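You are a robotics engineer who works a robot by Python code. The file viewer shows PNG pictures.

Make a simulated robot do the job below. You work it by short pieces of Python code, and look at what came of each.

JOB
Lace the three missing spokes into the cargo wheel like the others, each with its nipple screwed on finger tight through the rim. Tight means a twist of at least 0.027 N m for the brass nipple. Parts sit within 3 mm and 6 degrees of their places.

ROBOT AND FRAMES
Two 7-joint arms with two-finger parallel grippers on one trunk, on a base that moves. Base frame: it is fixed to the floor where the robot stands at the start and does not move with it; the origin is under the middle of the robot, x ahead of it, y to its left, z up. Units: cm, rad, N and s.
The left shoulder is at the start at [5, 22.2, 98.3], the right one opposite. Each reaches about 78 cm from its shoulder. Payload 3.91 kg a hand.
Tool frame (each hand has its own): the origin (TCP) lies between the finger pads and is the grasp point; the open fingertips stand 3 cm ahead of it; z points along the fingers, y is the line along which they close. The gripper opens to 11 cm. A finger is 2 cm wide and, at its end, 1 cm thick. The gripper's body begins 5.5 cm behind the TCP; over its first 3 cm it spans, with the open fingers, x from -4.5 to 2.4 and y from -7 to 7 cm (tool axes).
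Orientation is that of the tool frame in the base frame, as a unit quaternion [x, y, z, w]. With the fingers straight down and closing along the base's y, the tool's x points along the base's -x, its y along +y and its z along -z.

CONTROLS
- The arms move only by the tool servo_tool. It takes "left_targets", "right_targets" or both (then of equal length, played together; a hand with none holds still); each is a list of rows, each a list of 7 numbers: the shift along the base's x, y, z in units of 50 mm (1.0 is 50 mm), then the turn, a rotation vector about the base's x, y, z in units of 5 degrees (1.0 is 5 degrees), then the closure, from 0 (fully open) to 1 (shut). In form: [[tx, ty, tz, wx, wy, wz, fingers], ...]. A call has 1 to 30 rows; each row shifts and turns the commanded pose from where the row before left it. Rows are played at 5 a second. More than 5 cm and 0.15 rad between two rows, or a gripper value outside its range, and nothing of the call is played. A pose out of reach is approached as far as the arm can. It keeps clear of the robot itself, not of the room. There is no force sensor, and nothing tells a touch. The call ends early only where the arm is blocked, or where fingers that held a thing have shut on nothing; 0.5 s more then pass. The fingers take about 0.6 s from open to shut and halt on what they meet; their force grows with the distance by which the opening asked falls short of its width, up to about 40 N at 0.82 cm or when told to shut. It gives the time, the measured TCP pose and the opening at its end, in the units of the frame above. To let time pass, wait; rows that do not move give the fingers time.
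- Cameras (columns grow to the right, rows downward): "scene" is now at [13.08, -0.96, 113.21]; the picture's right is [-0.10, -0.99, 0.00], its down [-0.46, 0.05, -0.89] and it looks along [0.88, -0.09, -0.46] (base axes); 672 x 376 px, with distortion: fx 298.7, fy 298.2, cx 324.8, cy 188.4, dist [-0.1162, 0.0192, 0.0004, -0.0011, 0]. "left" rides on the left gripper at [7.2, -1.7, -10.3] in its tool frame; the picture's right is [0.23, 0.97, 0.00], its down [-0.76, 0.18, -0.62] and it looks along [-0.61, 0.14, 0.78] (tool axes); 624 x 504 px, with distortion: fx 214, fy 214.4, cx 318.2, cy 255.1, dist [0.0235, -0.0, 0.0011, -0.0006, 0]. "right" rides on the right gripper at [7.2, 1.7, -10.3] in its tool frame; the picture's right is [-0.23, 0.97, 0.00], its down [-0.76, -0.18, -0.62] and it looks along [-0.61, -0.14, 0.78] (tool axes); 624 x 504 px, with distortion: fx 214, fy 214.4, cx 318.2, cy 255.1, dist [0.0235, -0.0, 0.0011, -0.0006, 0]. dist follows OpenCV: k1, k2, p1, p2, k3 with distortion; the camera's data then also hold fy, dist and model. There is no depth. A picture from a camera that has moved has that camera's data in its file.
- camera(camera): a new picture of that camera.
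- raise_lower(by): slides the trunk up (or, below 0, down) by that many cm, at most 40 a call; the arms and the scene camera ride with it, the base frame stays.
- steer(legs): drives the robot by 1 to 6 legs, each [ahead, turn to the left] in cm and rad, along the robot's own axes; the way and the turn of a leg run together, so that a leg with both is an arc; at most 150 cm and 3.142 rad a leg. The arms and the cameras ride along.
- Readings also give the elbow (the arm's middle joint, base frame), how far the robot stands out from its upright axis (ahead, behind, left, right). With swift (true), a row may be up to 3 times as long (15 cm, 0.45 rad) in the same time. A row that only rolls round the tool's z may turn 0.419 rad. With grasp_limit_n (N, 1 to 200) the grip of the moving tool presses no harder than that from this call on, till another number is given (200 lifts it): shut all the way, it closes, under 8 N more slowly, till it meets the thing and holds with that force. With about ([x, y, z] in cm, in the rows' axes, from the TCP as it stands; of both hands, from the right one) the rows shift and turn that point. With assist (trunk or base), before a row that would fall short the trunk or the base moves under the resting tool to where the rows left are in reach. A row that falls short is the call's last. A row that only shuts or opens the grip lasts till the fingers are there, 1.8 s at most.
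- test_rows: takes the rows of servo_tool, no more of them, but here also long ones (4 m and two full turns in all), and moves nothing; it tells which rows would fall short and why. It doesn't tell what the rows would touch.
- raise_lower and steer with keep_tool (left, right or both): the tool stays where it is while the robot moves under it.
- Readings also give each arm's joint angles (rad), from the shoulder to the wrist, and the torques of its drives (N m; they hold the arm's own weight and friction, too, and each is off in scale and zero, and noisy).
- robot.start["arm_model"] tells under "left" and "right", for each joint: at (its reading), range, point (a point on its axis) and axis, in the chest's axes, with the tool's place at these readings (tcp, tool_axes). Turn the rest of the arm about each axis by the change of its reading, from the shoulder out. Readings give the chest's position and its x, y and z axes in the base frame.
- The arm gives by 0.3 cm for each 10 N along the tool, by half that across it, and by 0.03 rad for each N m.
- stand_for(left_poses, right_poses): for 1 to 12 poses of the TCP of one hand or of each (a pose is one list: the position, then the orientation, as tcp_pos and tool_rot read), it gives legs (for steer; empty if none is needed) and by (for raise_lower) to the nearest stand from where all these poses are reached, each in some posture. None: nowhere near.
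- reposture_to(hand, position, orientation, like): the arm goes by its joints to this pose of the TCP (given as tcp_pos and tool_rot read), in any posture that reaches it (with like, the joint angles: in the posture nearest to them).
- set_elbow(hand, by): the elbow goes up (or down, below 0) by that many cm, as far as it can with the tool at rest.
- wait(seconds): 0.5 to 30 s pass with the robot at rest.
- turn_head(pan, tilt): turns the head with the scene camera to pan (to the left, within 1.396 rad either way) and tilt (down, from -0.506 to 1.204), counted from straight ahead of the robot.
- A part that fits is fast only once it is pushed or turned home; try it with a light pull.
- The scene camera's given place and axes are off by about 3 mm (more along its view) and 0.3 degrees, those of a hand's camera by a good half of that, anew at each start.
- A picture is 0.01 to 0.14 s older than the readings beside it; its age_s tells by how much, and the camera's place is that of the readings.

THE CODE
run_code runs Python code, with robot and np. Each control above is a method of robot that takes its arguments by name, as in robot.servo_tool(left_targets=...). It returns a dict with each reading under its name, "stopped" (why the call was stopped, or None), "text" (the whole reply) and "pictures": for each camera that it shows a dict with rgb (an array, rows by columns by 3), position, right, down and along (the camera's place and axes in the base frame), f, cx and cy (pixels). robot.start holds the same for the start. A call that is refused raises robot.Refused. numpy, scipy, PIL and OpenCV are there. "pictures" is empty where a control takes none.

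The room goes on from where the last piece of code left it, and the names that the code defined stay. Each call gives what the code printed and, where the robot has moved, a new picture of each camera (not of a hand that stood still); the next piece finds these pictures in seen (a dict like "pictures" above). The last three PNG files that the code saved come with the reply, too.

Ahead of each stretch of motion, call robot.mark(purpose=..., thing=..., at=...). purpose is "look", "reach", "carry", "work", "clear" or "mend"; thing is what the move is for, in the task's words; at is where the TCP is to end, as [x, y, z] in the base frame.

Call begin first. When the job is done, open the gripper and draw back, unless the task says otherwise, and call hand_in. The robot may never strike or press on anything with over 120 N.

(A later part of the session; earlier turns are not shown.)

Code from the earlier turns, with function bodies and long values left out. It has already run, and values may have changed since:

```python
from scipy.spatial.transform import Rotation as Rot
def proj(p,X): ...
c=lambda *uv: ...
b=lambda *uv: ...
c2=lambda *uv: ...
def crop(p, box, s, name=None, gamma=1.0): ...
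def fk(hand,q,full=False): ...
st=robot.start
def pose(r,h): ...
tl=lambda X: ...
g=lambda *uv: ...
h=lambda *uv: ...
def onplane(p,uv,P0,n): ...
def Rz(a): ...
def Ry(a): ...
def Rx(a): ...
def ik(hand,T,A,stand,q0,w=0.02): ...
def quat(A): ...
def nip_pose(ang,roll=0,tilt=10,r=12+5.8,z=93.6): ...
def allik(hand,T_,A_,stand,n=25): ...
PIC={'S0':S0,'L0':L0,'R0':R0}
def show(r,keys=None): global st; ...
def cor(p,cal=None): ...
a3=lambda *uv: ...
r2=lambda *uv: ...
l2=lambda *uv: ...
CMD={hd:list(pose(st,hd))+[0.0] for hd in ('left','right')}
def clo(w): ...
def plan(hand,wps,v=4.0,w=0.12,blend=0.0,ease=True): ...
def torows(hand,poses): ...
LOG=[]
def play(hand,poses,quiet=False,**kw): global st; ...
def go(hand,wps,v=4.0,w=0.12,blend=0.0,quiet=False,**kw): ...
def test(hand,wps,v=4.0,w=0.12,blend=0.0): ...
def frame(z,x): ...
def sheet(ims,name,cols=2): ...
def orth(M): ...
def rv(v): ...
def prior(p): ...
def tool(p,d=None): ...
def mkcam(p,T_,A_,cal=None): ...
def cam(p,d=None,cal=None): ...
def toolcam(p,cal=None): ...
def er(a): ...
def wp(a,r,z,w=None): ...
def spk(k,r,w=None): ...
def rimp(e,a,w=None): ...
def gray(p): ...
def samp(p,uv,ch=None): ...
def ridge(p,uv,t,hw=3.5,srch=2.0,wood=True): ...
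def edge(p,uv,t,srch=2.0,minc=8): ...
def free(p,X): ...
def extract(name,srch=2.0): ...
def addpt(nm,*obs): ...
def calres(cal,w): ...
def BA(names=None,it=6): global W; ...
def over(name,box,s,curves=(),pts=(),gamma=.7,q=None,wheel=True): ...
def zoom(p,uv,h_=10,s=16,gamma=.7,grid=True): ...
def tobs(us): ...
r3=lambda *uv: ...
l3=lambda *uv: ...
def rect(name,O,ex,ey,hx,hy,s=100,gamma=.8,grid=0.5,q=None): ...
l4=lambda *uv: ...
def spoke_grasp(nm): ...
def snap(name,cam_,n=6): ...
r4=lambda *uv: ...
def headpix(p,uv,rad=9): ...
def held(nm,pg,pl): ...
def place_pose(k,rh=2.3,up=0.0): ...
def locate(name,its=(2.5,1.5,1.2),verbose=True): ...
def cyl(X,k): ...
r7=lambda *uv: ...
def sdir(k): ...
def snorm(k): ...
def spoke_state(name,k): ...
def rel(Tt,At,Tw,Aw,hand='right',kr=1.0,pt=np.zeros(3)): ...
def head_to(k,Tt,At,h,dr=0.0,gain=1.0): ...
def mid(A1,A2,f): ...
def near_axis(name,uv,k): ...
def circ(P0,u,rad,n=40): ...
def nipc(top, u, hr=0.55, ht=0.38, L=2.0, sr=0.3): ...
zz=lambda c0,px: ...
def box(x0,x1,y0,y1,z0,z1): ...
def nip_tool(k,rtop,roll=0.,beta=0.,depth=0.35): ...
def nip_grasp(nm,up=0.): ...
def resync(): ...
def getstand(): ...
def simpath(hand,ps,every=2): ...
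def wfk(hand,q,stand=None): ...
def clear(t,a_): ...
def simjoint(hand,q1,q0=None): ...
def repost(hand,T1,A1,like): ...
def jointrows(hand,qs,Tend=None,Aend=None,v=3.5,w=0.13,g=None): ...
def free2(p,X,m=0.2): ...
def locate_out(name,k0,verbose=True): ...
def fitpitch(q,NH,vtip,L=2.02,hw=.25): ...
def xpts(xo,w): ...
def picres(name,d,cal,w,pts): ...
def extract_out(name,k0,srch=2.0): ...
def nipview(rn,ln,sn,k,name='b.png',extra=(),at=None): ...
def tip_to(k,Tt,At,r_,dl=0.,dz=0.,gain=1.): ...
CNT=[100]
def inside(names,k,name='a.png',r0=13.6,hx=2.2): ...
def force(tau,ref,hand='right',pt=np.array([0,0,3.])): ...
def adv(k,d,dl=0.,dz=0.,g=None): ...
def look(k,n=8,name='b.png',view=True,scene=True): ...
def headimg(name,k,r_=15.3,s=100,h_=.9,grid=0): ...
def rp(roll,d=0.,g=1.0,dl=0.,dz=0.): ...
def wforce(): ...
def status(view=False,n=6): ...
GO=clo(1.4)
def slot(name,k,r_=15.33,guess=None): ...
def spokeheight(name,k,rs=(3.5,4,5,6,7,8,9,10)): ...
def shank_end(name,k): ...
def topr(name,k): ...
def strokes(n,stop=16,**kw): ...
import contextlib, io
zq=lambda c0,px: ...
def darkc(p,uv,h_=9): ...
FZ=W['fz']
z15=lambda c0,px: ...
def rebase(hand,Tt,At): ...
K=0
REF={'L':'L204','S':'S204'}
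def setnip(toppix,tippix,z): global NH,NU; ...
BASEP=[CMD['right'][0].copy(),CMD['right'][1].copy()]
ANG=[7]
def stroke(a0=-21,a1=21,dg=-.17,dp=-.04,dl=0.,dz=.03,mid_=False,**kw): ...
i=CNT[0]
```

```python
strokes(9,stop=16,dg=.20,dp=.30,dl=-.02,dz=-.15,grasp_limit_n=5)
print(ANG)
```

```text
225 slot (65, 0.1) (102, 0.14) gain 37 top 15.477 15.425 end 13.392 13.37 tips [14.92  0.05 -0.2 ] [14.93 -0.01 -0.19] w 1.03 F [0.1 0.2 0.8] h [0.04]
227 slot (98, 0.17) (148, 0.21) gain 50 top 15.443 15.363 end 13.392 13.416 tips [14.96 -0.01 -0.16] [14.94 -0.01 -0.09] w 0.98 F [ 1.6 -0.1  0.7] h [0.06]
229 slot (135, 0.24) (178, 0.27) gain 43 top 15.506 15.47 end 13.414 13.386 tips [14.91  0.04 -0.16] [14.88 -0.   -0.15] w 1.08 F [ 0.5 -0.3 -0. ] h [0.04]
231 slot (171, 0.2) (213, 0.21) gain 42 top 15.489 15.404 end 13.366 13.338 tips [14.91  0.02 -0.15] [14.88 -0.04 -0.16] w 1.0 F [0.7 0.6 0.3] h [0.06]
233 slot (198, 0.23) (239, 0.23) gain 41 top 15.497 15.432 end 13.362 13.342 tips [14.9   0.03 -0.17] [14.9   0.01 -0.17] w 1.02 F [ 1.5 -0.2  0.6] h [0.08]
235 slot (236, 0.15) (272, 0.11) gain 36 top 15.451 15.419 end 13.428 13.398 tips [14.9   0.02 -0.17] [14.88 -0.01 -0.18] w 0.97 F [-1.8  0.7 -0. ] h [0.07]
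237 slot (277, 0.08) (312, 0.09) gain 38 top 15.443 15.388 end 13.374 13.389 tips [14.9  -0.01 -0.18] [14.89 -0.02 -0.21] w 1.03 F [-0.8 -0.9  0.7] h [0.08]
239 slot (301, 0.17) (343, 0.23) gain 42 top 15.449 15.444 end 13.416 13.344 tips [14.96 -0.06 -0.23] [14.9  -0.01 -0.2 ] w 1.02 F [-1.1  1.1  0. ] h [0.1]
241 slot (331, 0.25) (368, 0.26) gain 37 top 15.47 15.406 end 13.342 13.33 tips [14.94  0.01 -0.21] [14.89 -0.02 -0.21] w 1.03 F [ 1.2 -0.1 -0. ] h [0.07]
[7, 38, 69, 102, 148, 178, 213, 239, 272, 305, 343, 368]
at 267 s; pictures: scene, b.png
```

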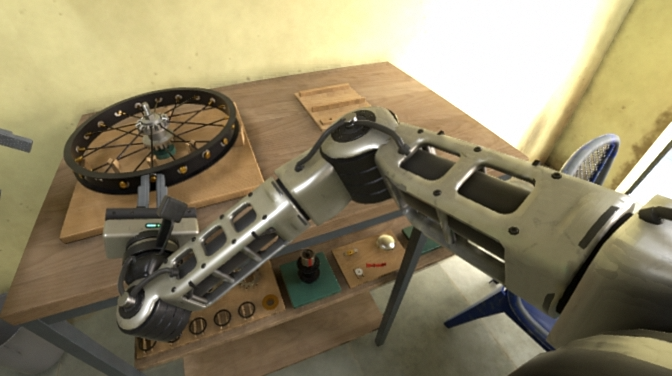

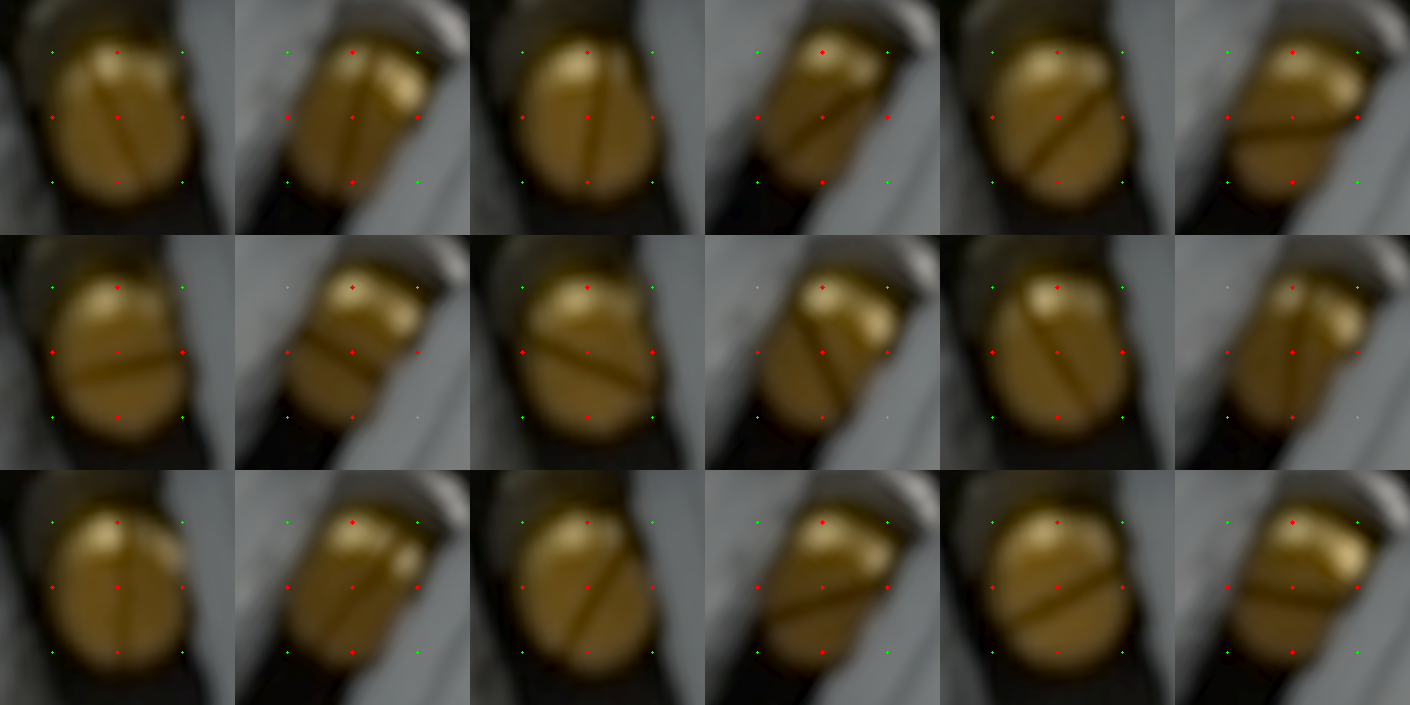

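```python
strokes(12,stop=16,dg=.22,dp=.27,dl=-.01,dz=-.10,grasp_limit_n=5)
print(ANG)
```

```text
243 slot (357, 0.23) (398, 0.22) gain 41 top 15.449 15.474 end 13.352 13.366 tips [14.9  -0.   -0.15] [14.89 -0.01 -0.2 ] w 0.98 F [ 2.1 -1.   1.1] h [0.1]
245 slot (389, 0.23) (426, 0.22) gain 37 top 15.472 15.342 end 13.389 13.355 tips [14.91  0.04 -0.18] [14.89 -0.06 -0.12] w 0.99 F [-1.7 -0.   0.7] h [0.09]
247 slot (416, 0.15) (461, 0.14) gain 45 top 15.452 15.322 end 13.38 13.328 tips [14.91 -0.01 -0.21] [14.9  -0.04 -0.15] w 0.98 F [-1.4  0.5  1.2] h [0.08]
249 slot (455, 0.07) (500, 0.13) gain 44 top 15.388 15.345 end 13.335 13.324 tips [14.92 -0.04 -0.14] [14.9   0.03 -0.08] w 1.05 F [ 0.7  0.4 -0. ] h [0.08]
251 slot (490, 0.23) (531, 0.25) gain 41 top 15.445 15.343 end 13.385 13.334 tips [14.92  0.08 -0.1 ] [14.9  -0.02 -0.09] w 1.02 F [-0.2 -1.   0.7] h [0.06]
253 slot (516, 0.22) (561, 0.24) gain 45 top 15.466 15.348 end 13.352 13.358 tips [14.96  0.11 -0.12] [14.89  0.01 -0.11] w 0.98 F [0.7 0.5 0.6] h [0.04]
255 slot (547, 0.23) (588, 0.24) gain 41 top 15.428 15.327 end 13.312 13.352 tips [14.9   0.05 -0.13] [14.91  0.   -0.09] w 1.06 F [-1.7  0.3  0.6] h [0.08]
257 slot (575, 0.16) (626, 0.18) gain 51 top 15.419 15.391 end 13.341 13.342 tips [14.9   0.03 -0.02] [14.91  0.05 -0.02] w 0.99 F [ 2.2 -1.  -1.1] h [0.07]
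259 slot (621, 0.11) (659, 0.05) gain 38 top 15.399 15.295 end 13.32 13.348 tips [14.91  0.01 -0.11] [14.9  -0.   -0.07] w 0.96 F [ 0.9 -0.   0.7] h [0.1]
261 slot (660, 0.26) (699, 0.25) gain 39 top 15.454 15.354 end 13.341 13.361 tips [14.9   0.06 -0.13] [14.9  -0.03 -0.06] w 1.01 F [-1.3 -0.   1.3] h [0.08]
263 slot (693, 0.25) (733, 0.25) gain 40 top 15.449 15.332 end 13.335 13.356 tips [14.9 -0.  -0.1] [14.9  -0.   -0.07] w 0.98 F [ 0.7 -0.   0.7] h [0.08]
265 slot (719, 0.23) (760, 0.24) gain 41 top 15.457 15.379 end 13.347 13.342 tips [14.9   0.06 -0.02] [14.9   0.03 -0.02] w 0.98 F [0.2 0.5 0.8] h [0.08]
[7, 38, 69, 102, 148, 178, 213, 239, 272, 305, 343, 368, 398, 426, 461, 500, 531, 561, 588, 626, 659, 699, 733, 760]
at 300 s; pictures: scene, b.png
```

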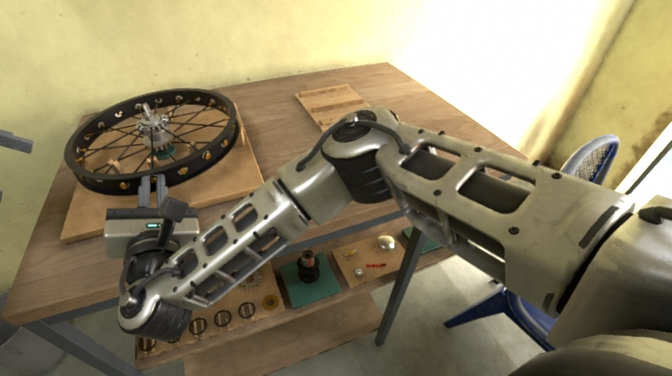

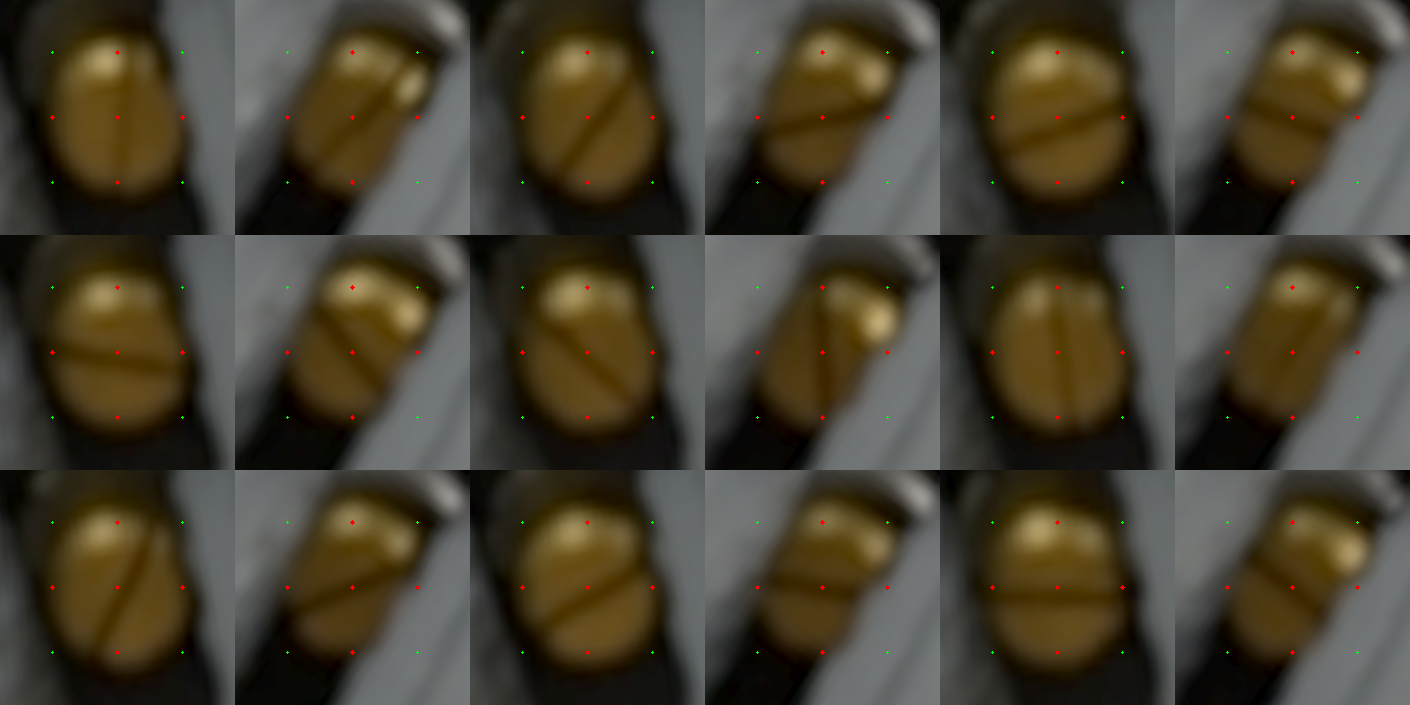

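```python
strokes(14,stop=16,dg=.23,dp=.26,dl=-.02,dz=-.14,grasp_limit_n=5)
print(ANG[-15:])
```

```text
267 slot (749, 0.24) (790, 0.25) gain 41 top 15.443 15.414 end 13.363 13.331 tips [14.91 -0.08 -0.04] [14.9   0.04 -0.05] w 0.99 F [ 2.3 -1.5  0.6] h [0.12]
269 slot (780, 0.1) (826, 0.07) gain 38 top 15.416 15.427 end 13.35 13.354 tips [14.91 -0.07 -0.01] [14.91  0.06 -0.05] w 0.99 F [ 1.7 -0.5 -1.6] h [0.12]
271 slot (818, 0.12) (867, 0.16) gain 49 top 15.416 15.371 end 13.344 13.376 tips [14.91 -0.   -0.02] [14.9   0.04 -0.03] w 0.99 F [ 3.9 -2.3  0.3] h [0.09]
273 slot (853, 0.25) (900, 0.24) gain 47 top 15.458 15.378 end 13.355 13.298 tips [14.91 -0.01 -0.05] [14.9   0.04 -0.01] w 1.08 F [ 3.1 -2.1  0.2] h [0.06]
275 slot (881, 0.24) (928, 0.24) gain 47 top 15.446 15.396 end 13.304 13.367 tips [14.91 -0.04 -0.02] [14.89  0.04 -0.02] w 1.0 F [ 5.5 -1.8  1. ] h [0.04]
277 slot (918, 0.23) (961, 0.25) gain 43 top 15.444 15.413 end 13.353 13.328 tips [14.91 -0.07 -0.03] [14.9   0.03 -0.05] w 0.99 F [ 3.3 -2.   0.7] h [0.06]
279 slot (953, 0.19) (995, 0.14) gain 42 top 15.44 15.493 end 13.4 13.323 tips [14.91 -0.05 -0.01] [14.89  0.   -0.08] w 0.95 F [ 2.4 -1.8 -1. ] h [0.11]
281 slot (990, 0.09) (1008, 0.06) gain 38 top 15.391 15.365 end 13.342 13.353 tips [14.9  -0.07 -0.1 ] [14.9   0.04 -0.06] w 1.04 F [ 4.1 -2.6  0.2] h [0.06]
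283 slot (1020, 0.24) (1069, 0.25) gain 49 top 15.433 15.367 end 13.351 13.346 tips [14.92 -0.04 -0.06] [14.91  0.01 -0.08] w 0.97 F [ 1.7 -0.4 -0.8] h [0.07]
285 slot (1052, 0.26) (1087, 0.26) gain 35 top 15.477 15.441 end 13.368 13.298 tips [14.92 -0.08 -0.01] [14.9   0.06 -0.02] w 1.04 F [ 3.3 -2.3 -1.2] h [0.06]
287 slot (1080, 0.24) (1118, 0.22) gain 38 top 15.431 15.332 end 13.335 13.326 tips [14.91 -0.1  -0.04] [14.9   0.04  0.  ] w 0.96 F [ 4.7 -1.7 -0.1] h [0.12]
289 slot (1105, 0.26) (1146, 0.22) gain 41 top 15.434 15.305 end 13.374 13.321 tips [14.91 -0.08 -0.  ] [14.89  0.05  0.04] w 0.98 F [ 5.2 -1.2  0.9] h [0.07]
291 slot (1140, 0.13) (1176, 0.11) gain 36 top 15.386 15.298 end 13.342 13.288 tips [14.91 -0.07 -0.01] [14.9   0.04  0.04] w 0.99 F [ 5.1 -2.8 -1.4] h [0.1]
293 slot (1170, 0.08) (1220, 0.08) gain 38 top 15.407 15.333 end 13.332 13.323 tips [14.9  -0.11 -0.03] [14.91  0.06  0.02] w 1.01 F [ 4.5 -2.8 -1.8] h [0.09]
[760, 790, 818, 867, 900, 928, 961, 995, 1028, 1069, 1087, 1118, 1146, 1176, 1209]
at 338 s; pictures: scene, b.png
```

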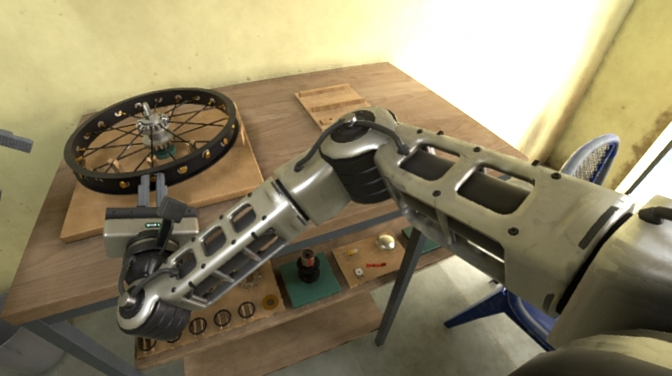

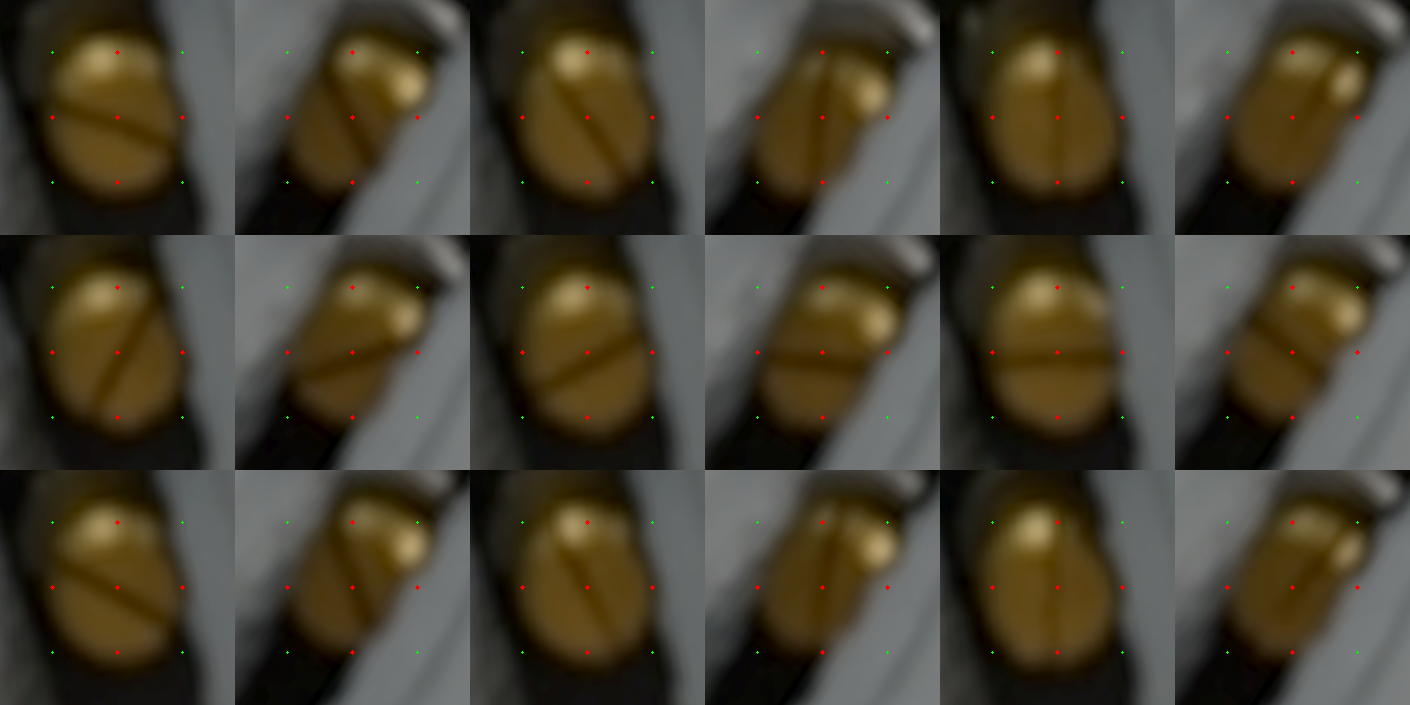

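```python
print(pose(st,'right')[0]-CMD['right'][0], st['right_joint angles'], getstand())
strokes(5,stop=16,dg=.14,dp=.16,dl=-.0,dz=-.22,grasp_limit_n=5)
print(ANG[-8:])
```

```text
[ 0.082 -0.036  0.193] [1.36, -0.068, -1.997, 1.55, -0.22, -1.766, -0.796] (0.31, -0.38, np.float64(-0.00029999999100000044), 110.26)
295 slot (1205, 0.23) (1243, 0.25) gain 38 top 15.405 15.386 end 13.359 13.335 tips [14.92  0.05 -0.11] [14.9  -0.   -0.18] w 1.04 F [-1.3 -0.4  0.7] h [0.07]
297 slot (1232, 0.25) (1273, 0.25) gain 41 top 15.427 15.343 end 13.331 13.295 tips [14.92  0.02 -0.22] [14.91 -0.02 -0.19] w 1.03 F [ 0.5 -0.2  0.3] h [0.07]
299 slot (1262, 0.25) (1301, 0.27) gain 39 top 15.415 15.316 end 13.292 13.311 tips [14.91 -0.04 -0.17] [14.9  -0.03 -0.17] w 0.97 F [ 2.2 -0.7 -0.9] h [0.12]
301 slot (1289, 0.25) (1328, 0.23) gain 39 top 15.422 15.41 end 13.316 13.311 tips [14.92 -0.06 -0.18] [14.9  -0.02 -0.19] w 1.07 F [ 0.3 -0.9 -1. ] h [0.13]
303 slot (1326, 0.13) (1373, 0.06) gain 38 top 15.421 15.278 end 13.312 13.263 tips [14.93  0.01 -0.22] [14.89 -0.02 -0.15] w 0.95 F [ 0.4  0.1 -0.2] h [0.16]
[1146, 1176, 1209, 1243, 1273, 1301, 1328, 1364]
at 351 s; pictures: scene, b.png
```

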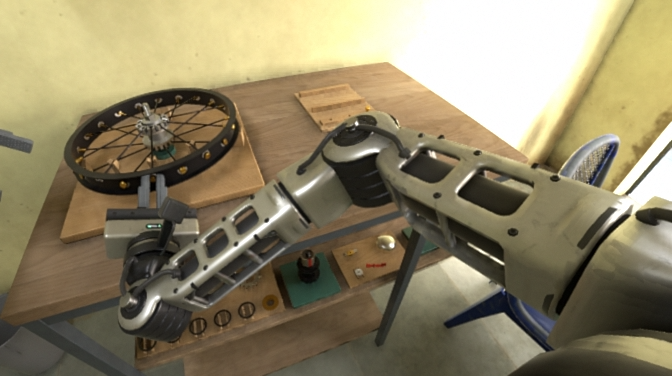

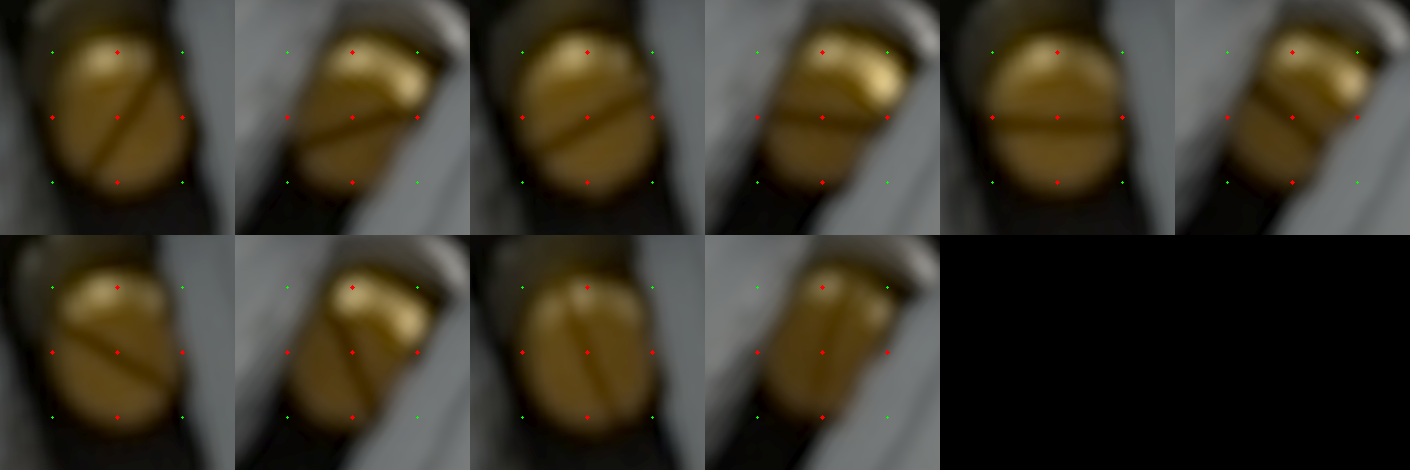

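```python
strokes(3,stop=22,dg=.14,dp=.16,dl=.01,dz=-.19,grasp_limit_n=5)
print(ANG[-8:]); i=CNT[0]
for j in range(i-5,i+1): print(j,spokeheight('L%d'%j,K))
```

```text
305 slot (1368, 0.12) (1405, 0.19) gain 37 top 15.323 15.246 end 13.298 13.296 tips [14.91  0.02 -0.14] [14.91 -0.01 -0.14] w 0.98 F [ 0.9  0.2 -1.4] h [0.08]
307 slot (1391, 0.25) (1421, 0.21) gain 30 top 15.36 15.3 end 13.304 13.278 tips [14.91  0.04 -0.24] [14.9  -0.01 -0.2 ] w 1.05 F [ 0.1 -0.3 -0. ] h [0.11]
309 slot (1406, 0.26) (1434, 0.25) gain 28 top 15.367 15.284 end 13.339 13.226 tips [14.91 -0.   -0.19] [14.92  0.   -0.09] w 1.02 F [-1.  -1.3 -0.2] h [0.17]
[1243, 1273, 1301, 1328, 1364, 1405, 1421, 1434]
304 [-0.01, -0.0, -0.02, -0.03, -0.05, None, None, None]
305 [0.07, 0.08, 0.07, 0.07, 0.07, None, -0.02, None]
306 [-0.02, -0.01, -0.02, -0.02, -0.01, None, None, None]
307 [0.09, 0.11, 0.1, 0.08, 0.07, None, -0.02, None]
308 [-0.04, -0.02, -0.05, -0.02, -0.04, None, -0.1, None]
309 [0.18, 0.17, 0.16, 0.14, 0.13, None, 0.01, None]
at 360 s; pictures: scene, b.png
```

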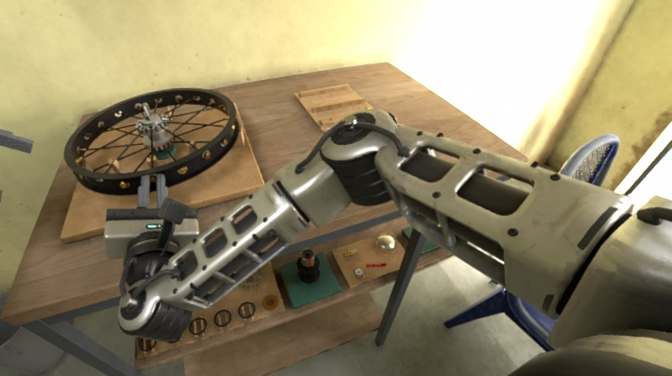

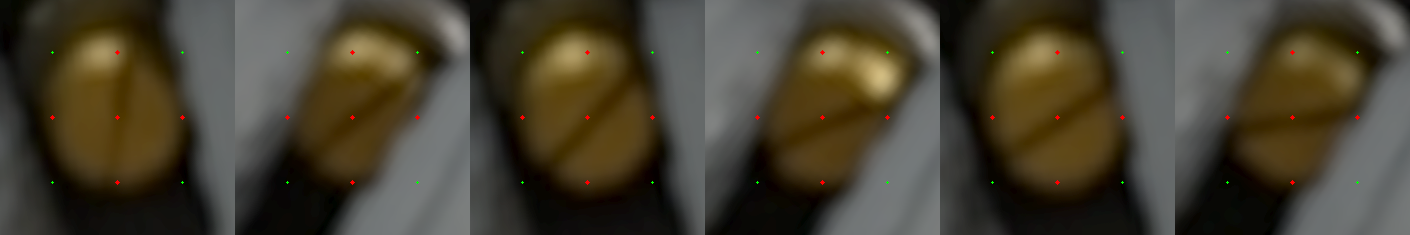

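```python
for j in range(184,203):
    n='R%d'%j
    if n in PIC:
        try:
            t,a_=tool(PIC[n]); print(j,cyl(t+a_[:,2]*FZ,2).round(2),PIC[n]['w'],slot(n,2),topr(n,2),spokeheight('L%d'%j,2,(4,)))
        except Exception as e: print(j,e)
strokes(1,stop=16,dg=.14,dp=.16,dl=.01,dz=-.19,grasp_limit_n=5)
print(ANG[-8:]); i=CNT[0]
for j in range(i-1,i+1): print(j,spokeheight('L%d'%j,K))
```

```text
184 [14.9  -0.04 -0.14] 0.97 (24, 0.23, -0.02) 15.381 [0.12]
185 [14.93  0.   -0.11] 0.97 (19, 0.23, -0.05) 15.361 [0.15]
186 [14.89  0.02 -0.09] 1.36 (0, 0.23, -0.07) 15.352 [-0.05]
187 [14.87  0.01 -0.13] 0.99 (17, 0.23, -0.07) 15.314 [0.19]
188 [14.95 -0.02 -0.07] 1.39 (4, 0.21, -0.07) 15.353 [-0.01]
200 'L200'
201 'L201'
202 'L202'
311 slot (1414, 0.27) (1447, 0.27) gain 33 top 15.354 15.273 end 13.264 13.276 tips [14.9   0.02 -0.2 ] [14.91 -0.   -0.08] w 0.96 F [-0.5 -1.2  0.5] h [0.23]
[1273, 1301, 1328, 1364, 1405, 1421, 1434, 1447]
310 [-0.02, 0.0, -0.03, -0.02, -0.01, None, None, None]
311 [0.23, 0.23, 0.22, 0.19, 0.17, None, 0.06, None]
at 363 s; pictures: scene, b.png
```

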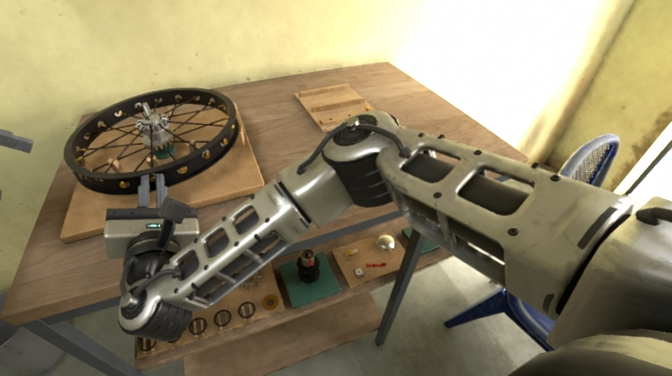

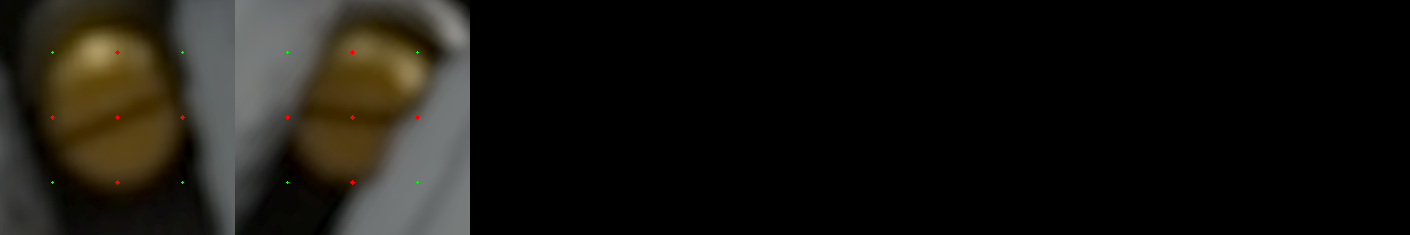

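```python
def hubview(names,k,name='a.png',h_=22,z=10):
    ims=[]
    for n in names:
        u=proj(cam(n),spk(k,3.0)); ims.append(crop(PIC[n],(int(u[0])-h_,int(u[1])-h_,int(u[0])+h_,int(u[1])+h_),z,None,.8))
    sheet(ims,name,3)
snap('S311','scene',8); PIC['S311']['prior']=tool(PIC[REF['S']]); PIC['S311']['d']=np.zeros(6)
hubview(['L310','R310','S217','L311','R311','S311'],K)
hubview(['L186','R186','L188','L187','R187','R188'],2,'c.png')
for j in range(170,186):
    n='R%d'%j
    t,a_=tool(PIC[n]); print(j,cyl(t+a_[:,2]*FZ,2).round(2),PIC[n]['w'],slot(n,2),topr(n,2),spokeheight('L%d'%j,2,(4,)))
```

```text
170 [14.96  0.03 -0.13] 1.43 (179, 0.23, -0.02) 15.476 [-0.07]
171 [14.86  0.01 -0.13] 1.03 (30, 0.24, -0.05) 15.36 [0.02]
172 [14.9   0.06 -0.17] 1.45 (25, 0.22, 0.0) 15.426 [-0.07]
173 [14.87 -0.1  -0.19] 0.99 (63, 0.23, 0.05) 15.454 [0.01]
174 [14.89  0.01 -0.21] 1.39 (70, 0.08, 0.05) 15.379 [0.01]
175 [14.88 -0.08 -0.22] 1.05 (70, 0.04, -0.1) 15.406 [0.02]
176 [14.93 -0.02 -0.13] 1.48 (100, 0.11, -0.02) 15.443 [-0.05]
177 [14.87 -0.06 -0.15] 0.97 (146, 0.17, 0.03) 15.441 [0.02]
178 [14.9   0.01 -0.09] 1.38 (138, 0.26, 0.0) 15.456 [-0.06]
179 [14.87 -0.05 -0.07] 1.07 (3, 0.24, -0.07) 15.399 [0.05]
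180 [14.93  0.06 -0.14] 1.36 (161, 0.23, 0.0) 15.419 [-0.05]
181 [14.89 -0.04 -0.13] 1.0 (18, 0.24, -0.05) 15.385 [0.06]
182 [14.89  0.08 -0.15] 1.38 (2, 0.22, 0.0) 15.437 [-0.02]
183 [14.89 -0.02 -0.16] 0.98 (22, 0.24, -0.02) 15.374 [0.09]
184 [14.9  -0.04 -0.14] 0.97 (24, 0.23, -0.02) 15.381 [0.12]
185 [14.93  0.   -0.11] 0.97 (19, 0.23, -0.05) 15.361 [0.15]
at 363 s; pictures: a.png, c.png
```

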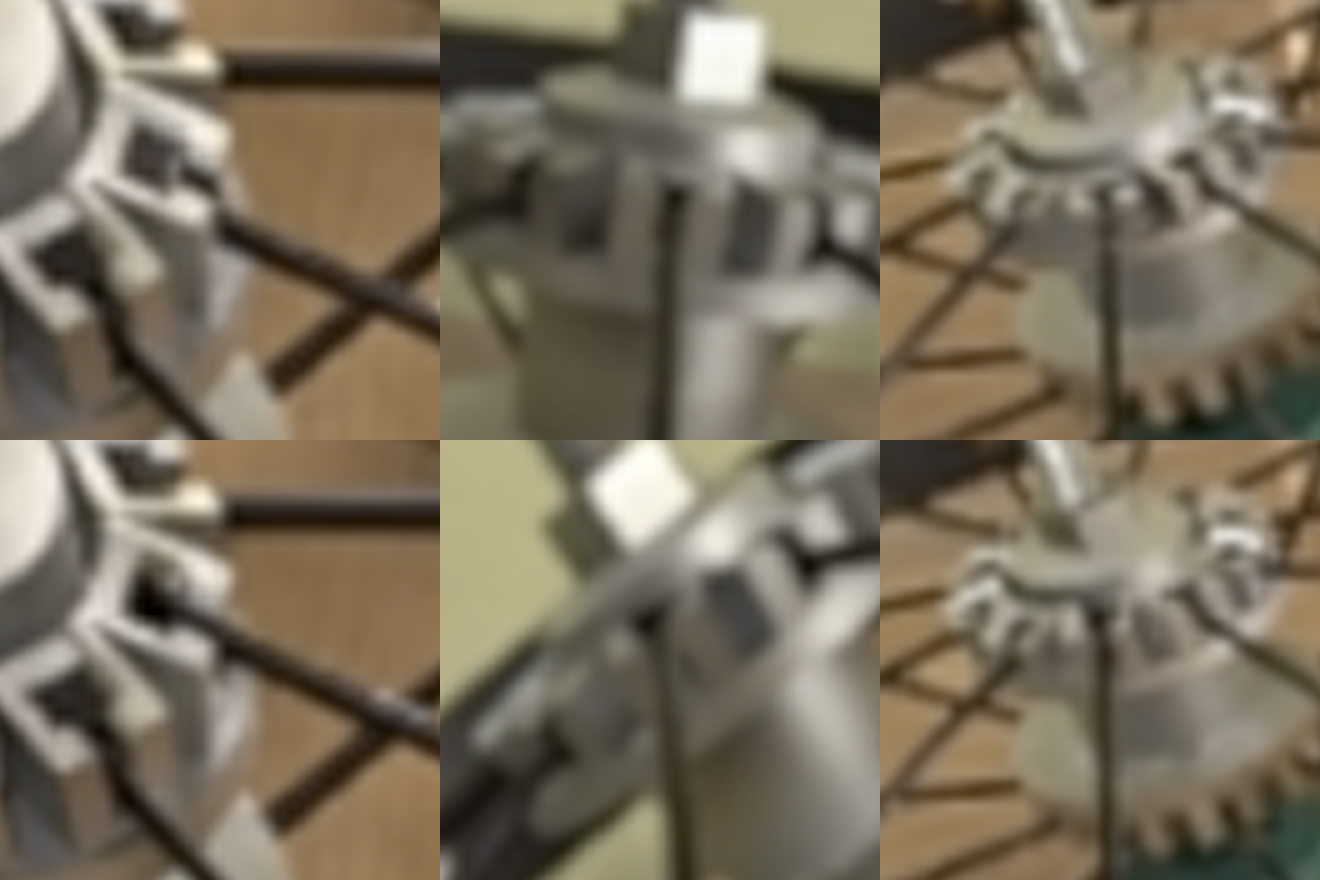

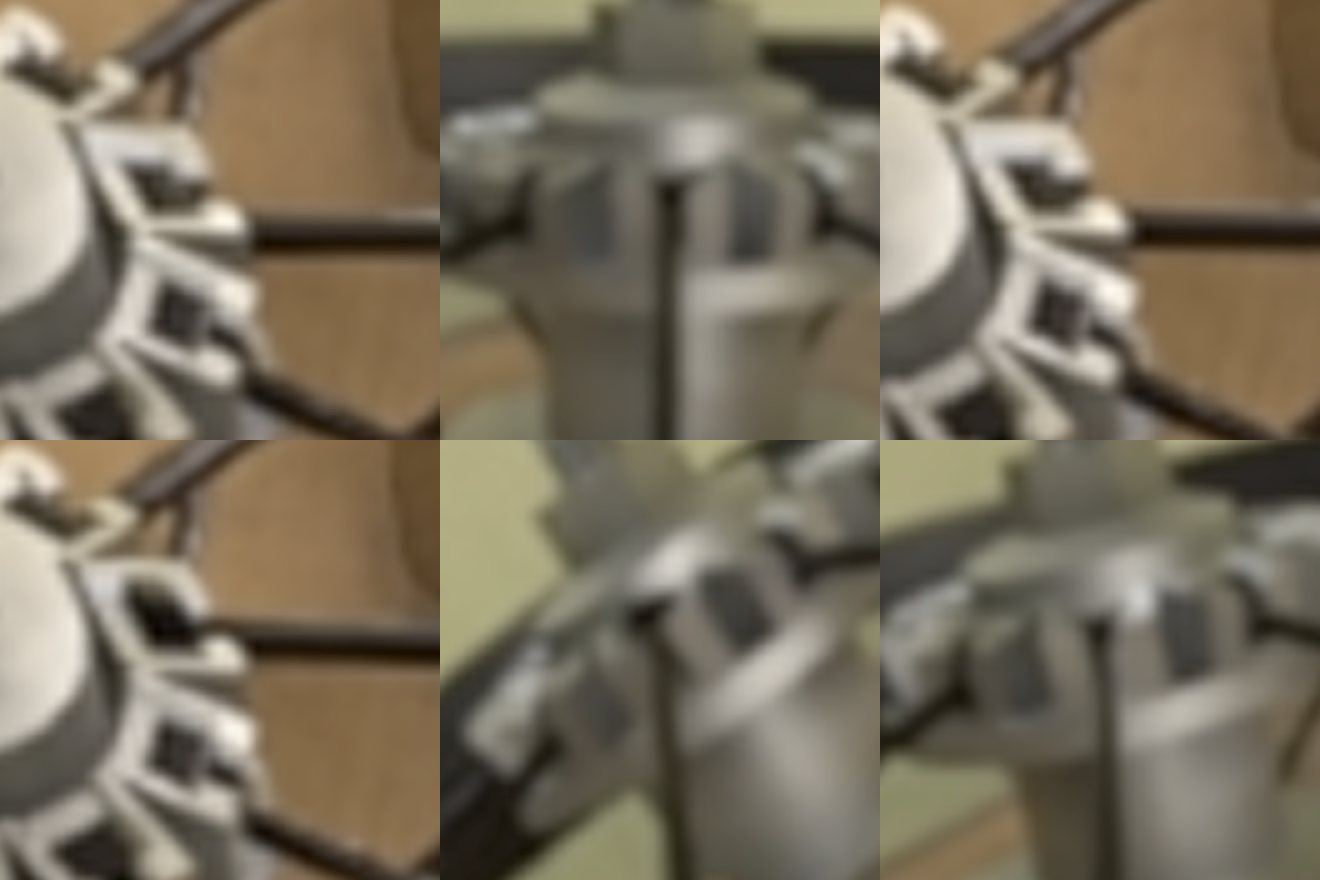

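```python
def brief():
    with contextlib.redirect_stdout(io.StringIO()): Tt,At=status()
    i=CNT[0]
    print(i,'roll %.1f'%np.rad2deg(Rot.from_matrix(BASEP[1].T@At).as_rotvec()[2]),'slot',slot('R%d'%i,K),'tips',cyl(Tt+At[:,2]*FZ,K).round(2),'w',st['right_grip_width'],'F',wforce(),'t7',st['right_joint torques'][6],'top',topr('R%d'%i,K),'end',shank_end('L%d'%i,K),'h',spokeheight('L%d'%i,K,(3.5,4,5,7)))
dg,dl,dz=.15,.01,-.19
cur=CMD['right']
play('right',[(cur[0],cur[1],GO),rp(0,dg,GO,dl,dz),rp(-21,dg,GO,dl,dz)],quiet=True); brief()
play('right',[rp(-21,dg,1,dl,dz),rp(-7,dg,1,dl,dz),rp(7,dg,1,dl,dz)],quiet=True,grasp_limit_n=6.5); brief()
i=CNT[0]; hubview(['L%d'%(i-1),'R%d'%(i-1),'L%d'%i,'R%d'%i],K)
```

```text
312 roll -20.4 slot (168, 0.27, 0.08) tips [14.91 -0.02 -0.11] w 1.38 F [ 2.6 -0.1 -1.7] t7 -0.01 top 15.344 end 13.276 h [-0.0, 0.01, -0.03, -0.02]
313 roll 7.9 slot (0, 0.25, -0.05) tips [14.89  0.04 -0.11] w 0.96 F [ 1.7 -1.   0.3] t7 0.05 top 15.303 end 13.301 h [0.16, 0.16, 0.14, 0.1]
at 366 s; pictures: scene, right, a.png
```

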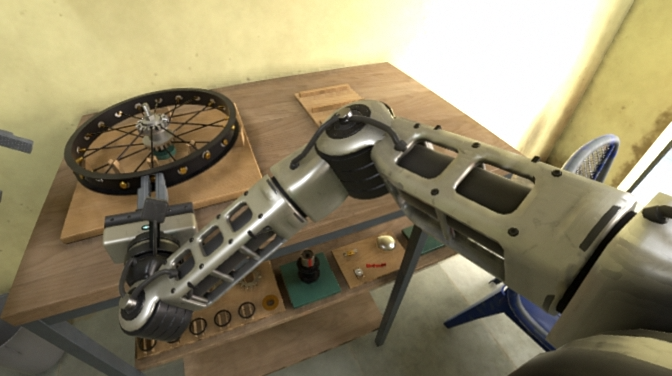

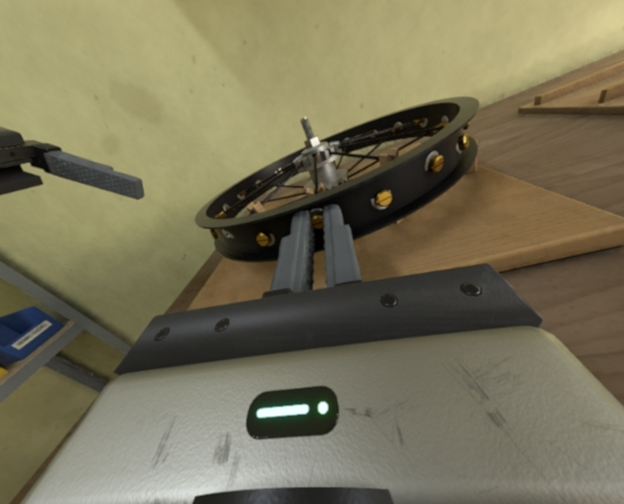

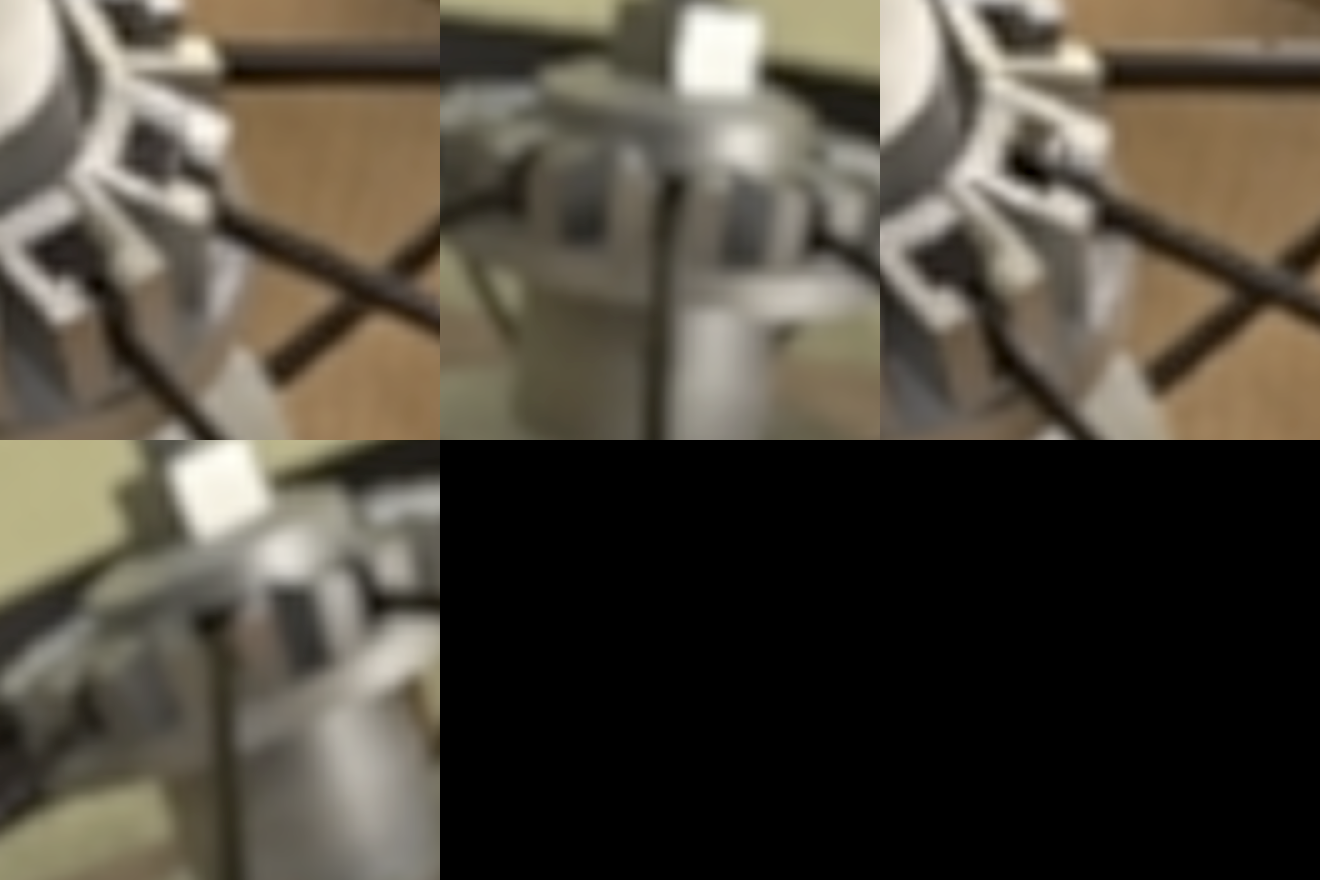

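```python
play('right',[rp(21,dg,1,dl,dz)],quiet=True); brief()
i=CNT[0]; hubview(['L%d'%(i-1),'R%d'%(i-1),'L%d'%i,'R%d'%i],K)
# wrist-roll torque history at the end of the tightening strokes
print([round(l[6][6],2) for l in LOG[-100:] if l[1][2]==1])
print([round(l[6][6],2) for l in LOG[-100:] if l[1][2]!=1])
```

```text
314 roll 21.3 slot (11, 0.24, -0.07) tips [14.91  0.02 -0.08] w 0.99 F [-1.2 -0.3  0.6] t7 0.02 top 15.288 end 13.279 h [0.23, 0.22, 0.21, 0.15]
[0.0, 0.0, 0.01, -0.05, 0.02, 0.01, -0.01, 0.0, 0.02, 0.01, -0.01, 0.04, -0.1, 0.0, 0.02, 0.03, 0.02, -0.06, 0.03, 0.02, -0.08, 0.01, 0.0, 0.01, 0.03, -0.03, 0.04, 0.04, 0.04, 0.07, 0.02, 0.05, -0.02, 0.03, -0.06, 0.05, 0.03, 0.02, -0.01, 0.1, 0.07, 0.04, 0.05, 0.06, 0.05, 0.02, 0.02, 0.0, 0.01, -0.04, 0.08, 0.05, 0.02]
[0.0, -0.04, -0.01, -0.03, -0.03, -0.04, 0.01, -0.06, -0.06, -0.08, -0.09, -0.04, -0.03, 0.01, -0.09, 0.02, 0.0, -0.07, -0.04, -0.01, -0.07, -0.01, -0.12, -0.1, -0.07, -0.09, -0.06, -0.06, -0.11, -0.03, -0.12, -0.07, -0.08, 0.01, -0.11, -0.12, -0.05, -0.08, 0.0, -0.01, -0.07, 0.0, 0.03, 0.02, 0.04, -0.05, -0.01]
at 366 s; pictures: scene, right, a.png
```

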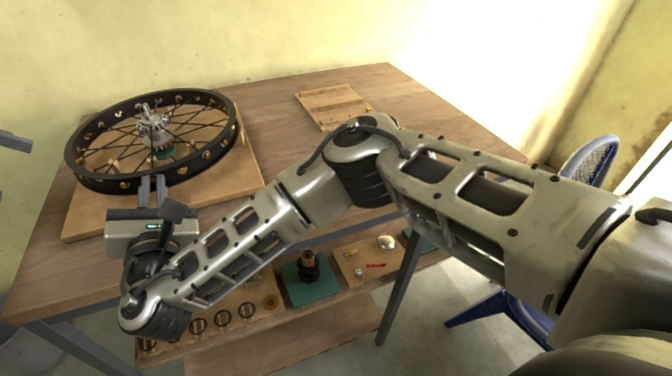

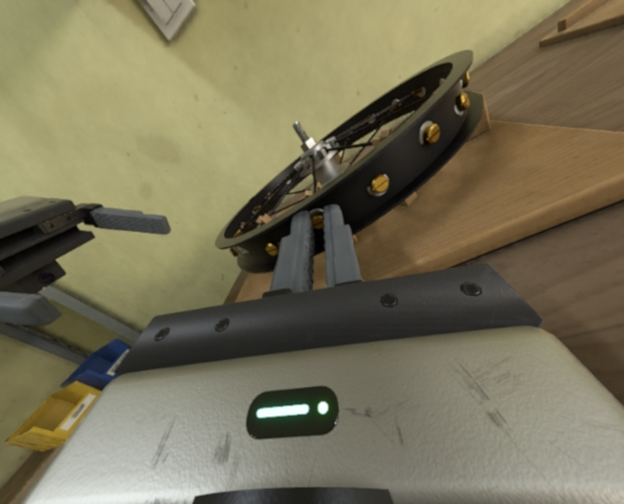

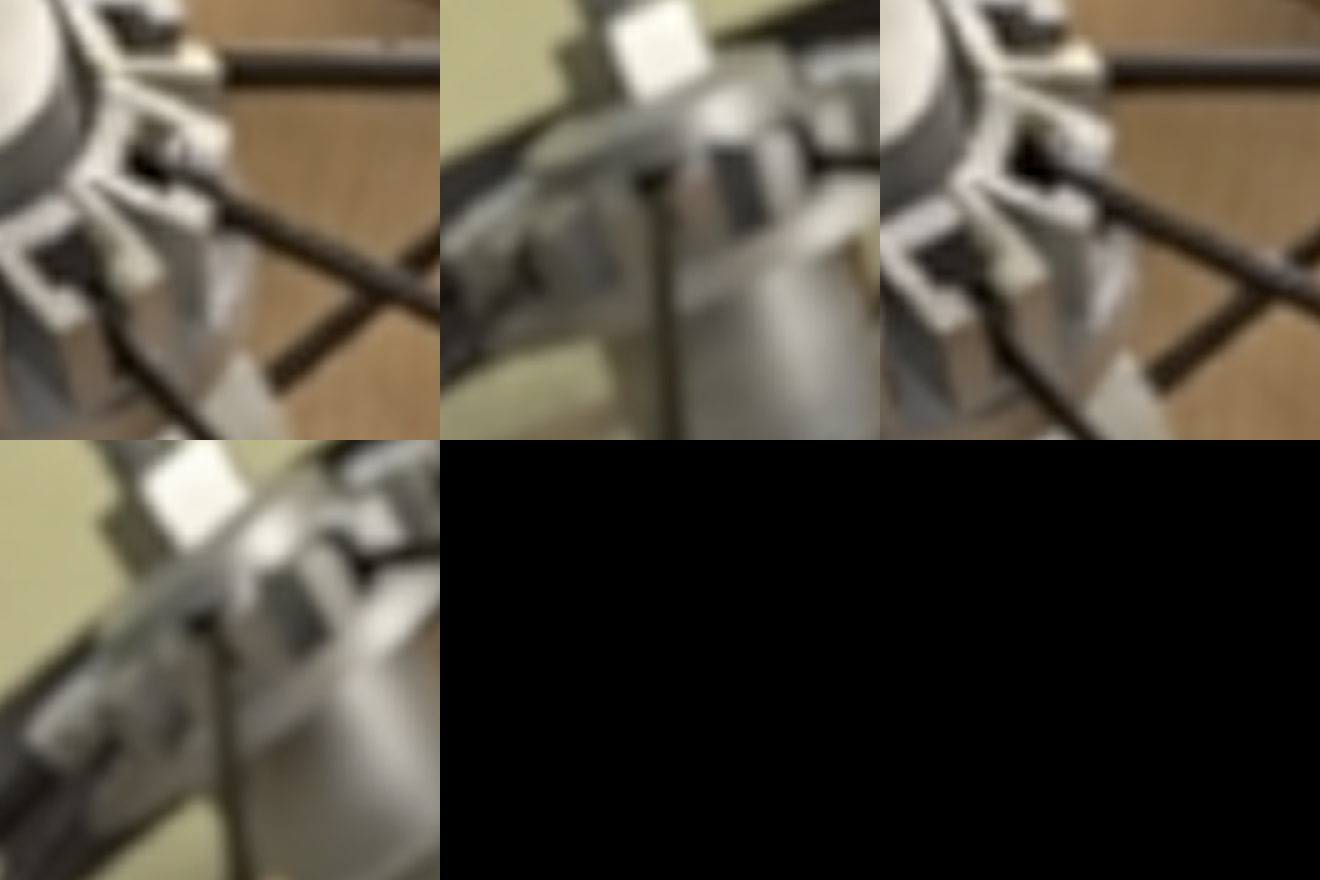

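```python
for j in range(4):
    r=robot.camera(camera='right'); print(r.get('clock'),r.get('right_joint torques'))
print(list(r.keys()))
```

```text
None None
None None
None None
None None
['stopped', 'text', 'taken', 'pictures']
at 366 s; pictures: none, as the robot has not moved
```

```python
tt=[]
for j in range(4):
    st=robot.wait(seconds=.5); tt.append(st['right_joint torques']); print(st['clock'],tt[-1])
```

```text
366.7 [7.83, -1.55, 6.36, 0.97, -1.04, -0.62, -0.09]
367.2 [7.73, -1.81, 6.25, 1.0, -1.07, -0.6, -0.03]
367.7 [7.84, -1.84, 6.23, 1.15, -1.04, -0.55, -0.01]
368.2 [7.67, -1.5, 6.13, 1.18, -1.0, -0.51, 0.0]
at 368 s; pictures: scene
```

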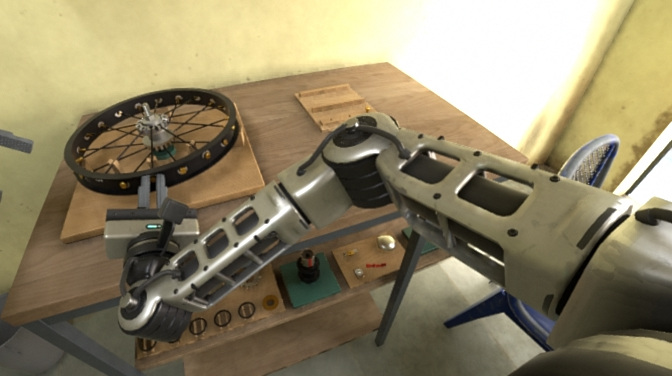

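```python
brief(); i=CNT[0]
sheet([headimg('R%d'%j,K,s=130,grid=.5) for j in range(i-5,i+1)],'b.png',6)
```

```text
315 roll 21.5 slot (12, 0.24, -0.07) tips [14.91  0.01 -0.07] w 0.99 F [-1.1 -0.9 -0.3] t7 0.0 top 15.304 end 13.271 h [0.3, 0.3, 0.28, 0.2]
at 368 s; pictures: b.png
```

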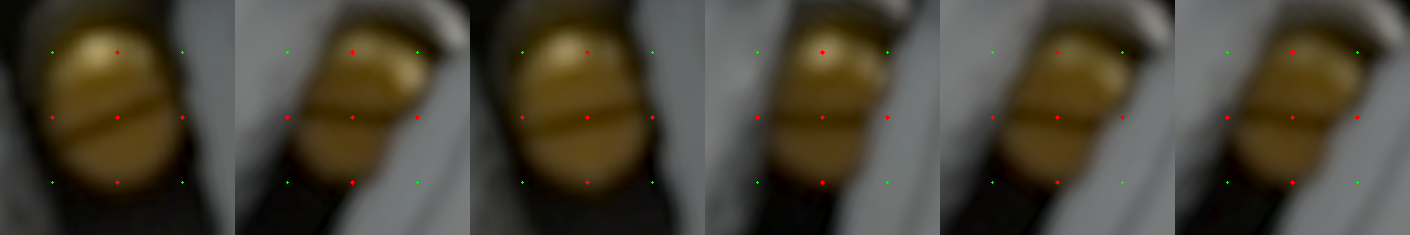

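```python
cur=CMD['right']
robot.mark(purpose='clear',thing='second nipple',at=[float(x) for x in cur[0]+sdir(K)*2.2])
play('right',[(cur[0],cur[1],GO),rp(0,.08,GO,dl,dz)],quiet=True); brief()
i=CNT[0]; hubview(['L%d'%(i-1),'R%d'%(i-1),'L217','L%d'%i,'R%d'%i,'R217'],K)
```

```text
316 roll 0.5 slot (170, 0.26, 0.05) tips [14.94  0.07 -0.09] w 1.4 F [-0.6 -1.3 -0.1] t7 0.0 top 15.428 end 13.29 h [-0.01, 0.0, -0.01, -0.02]
at 369 s; pictures: scene, right, a.png
```

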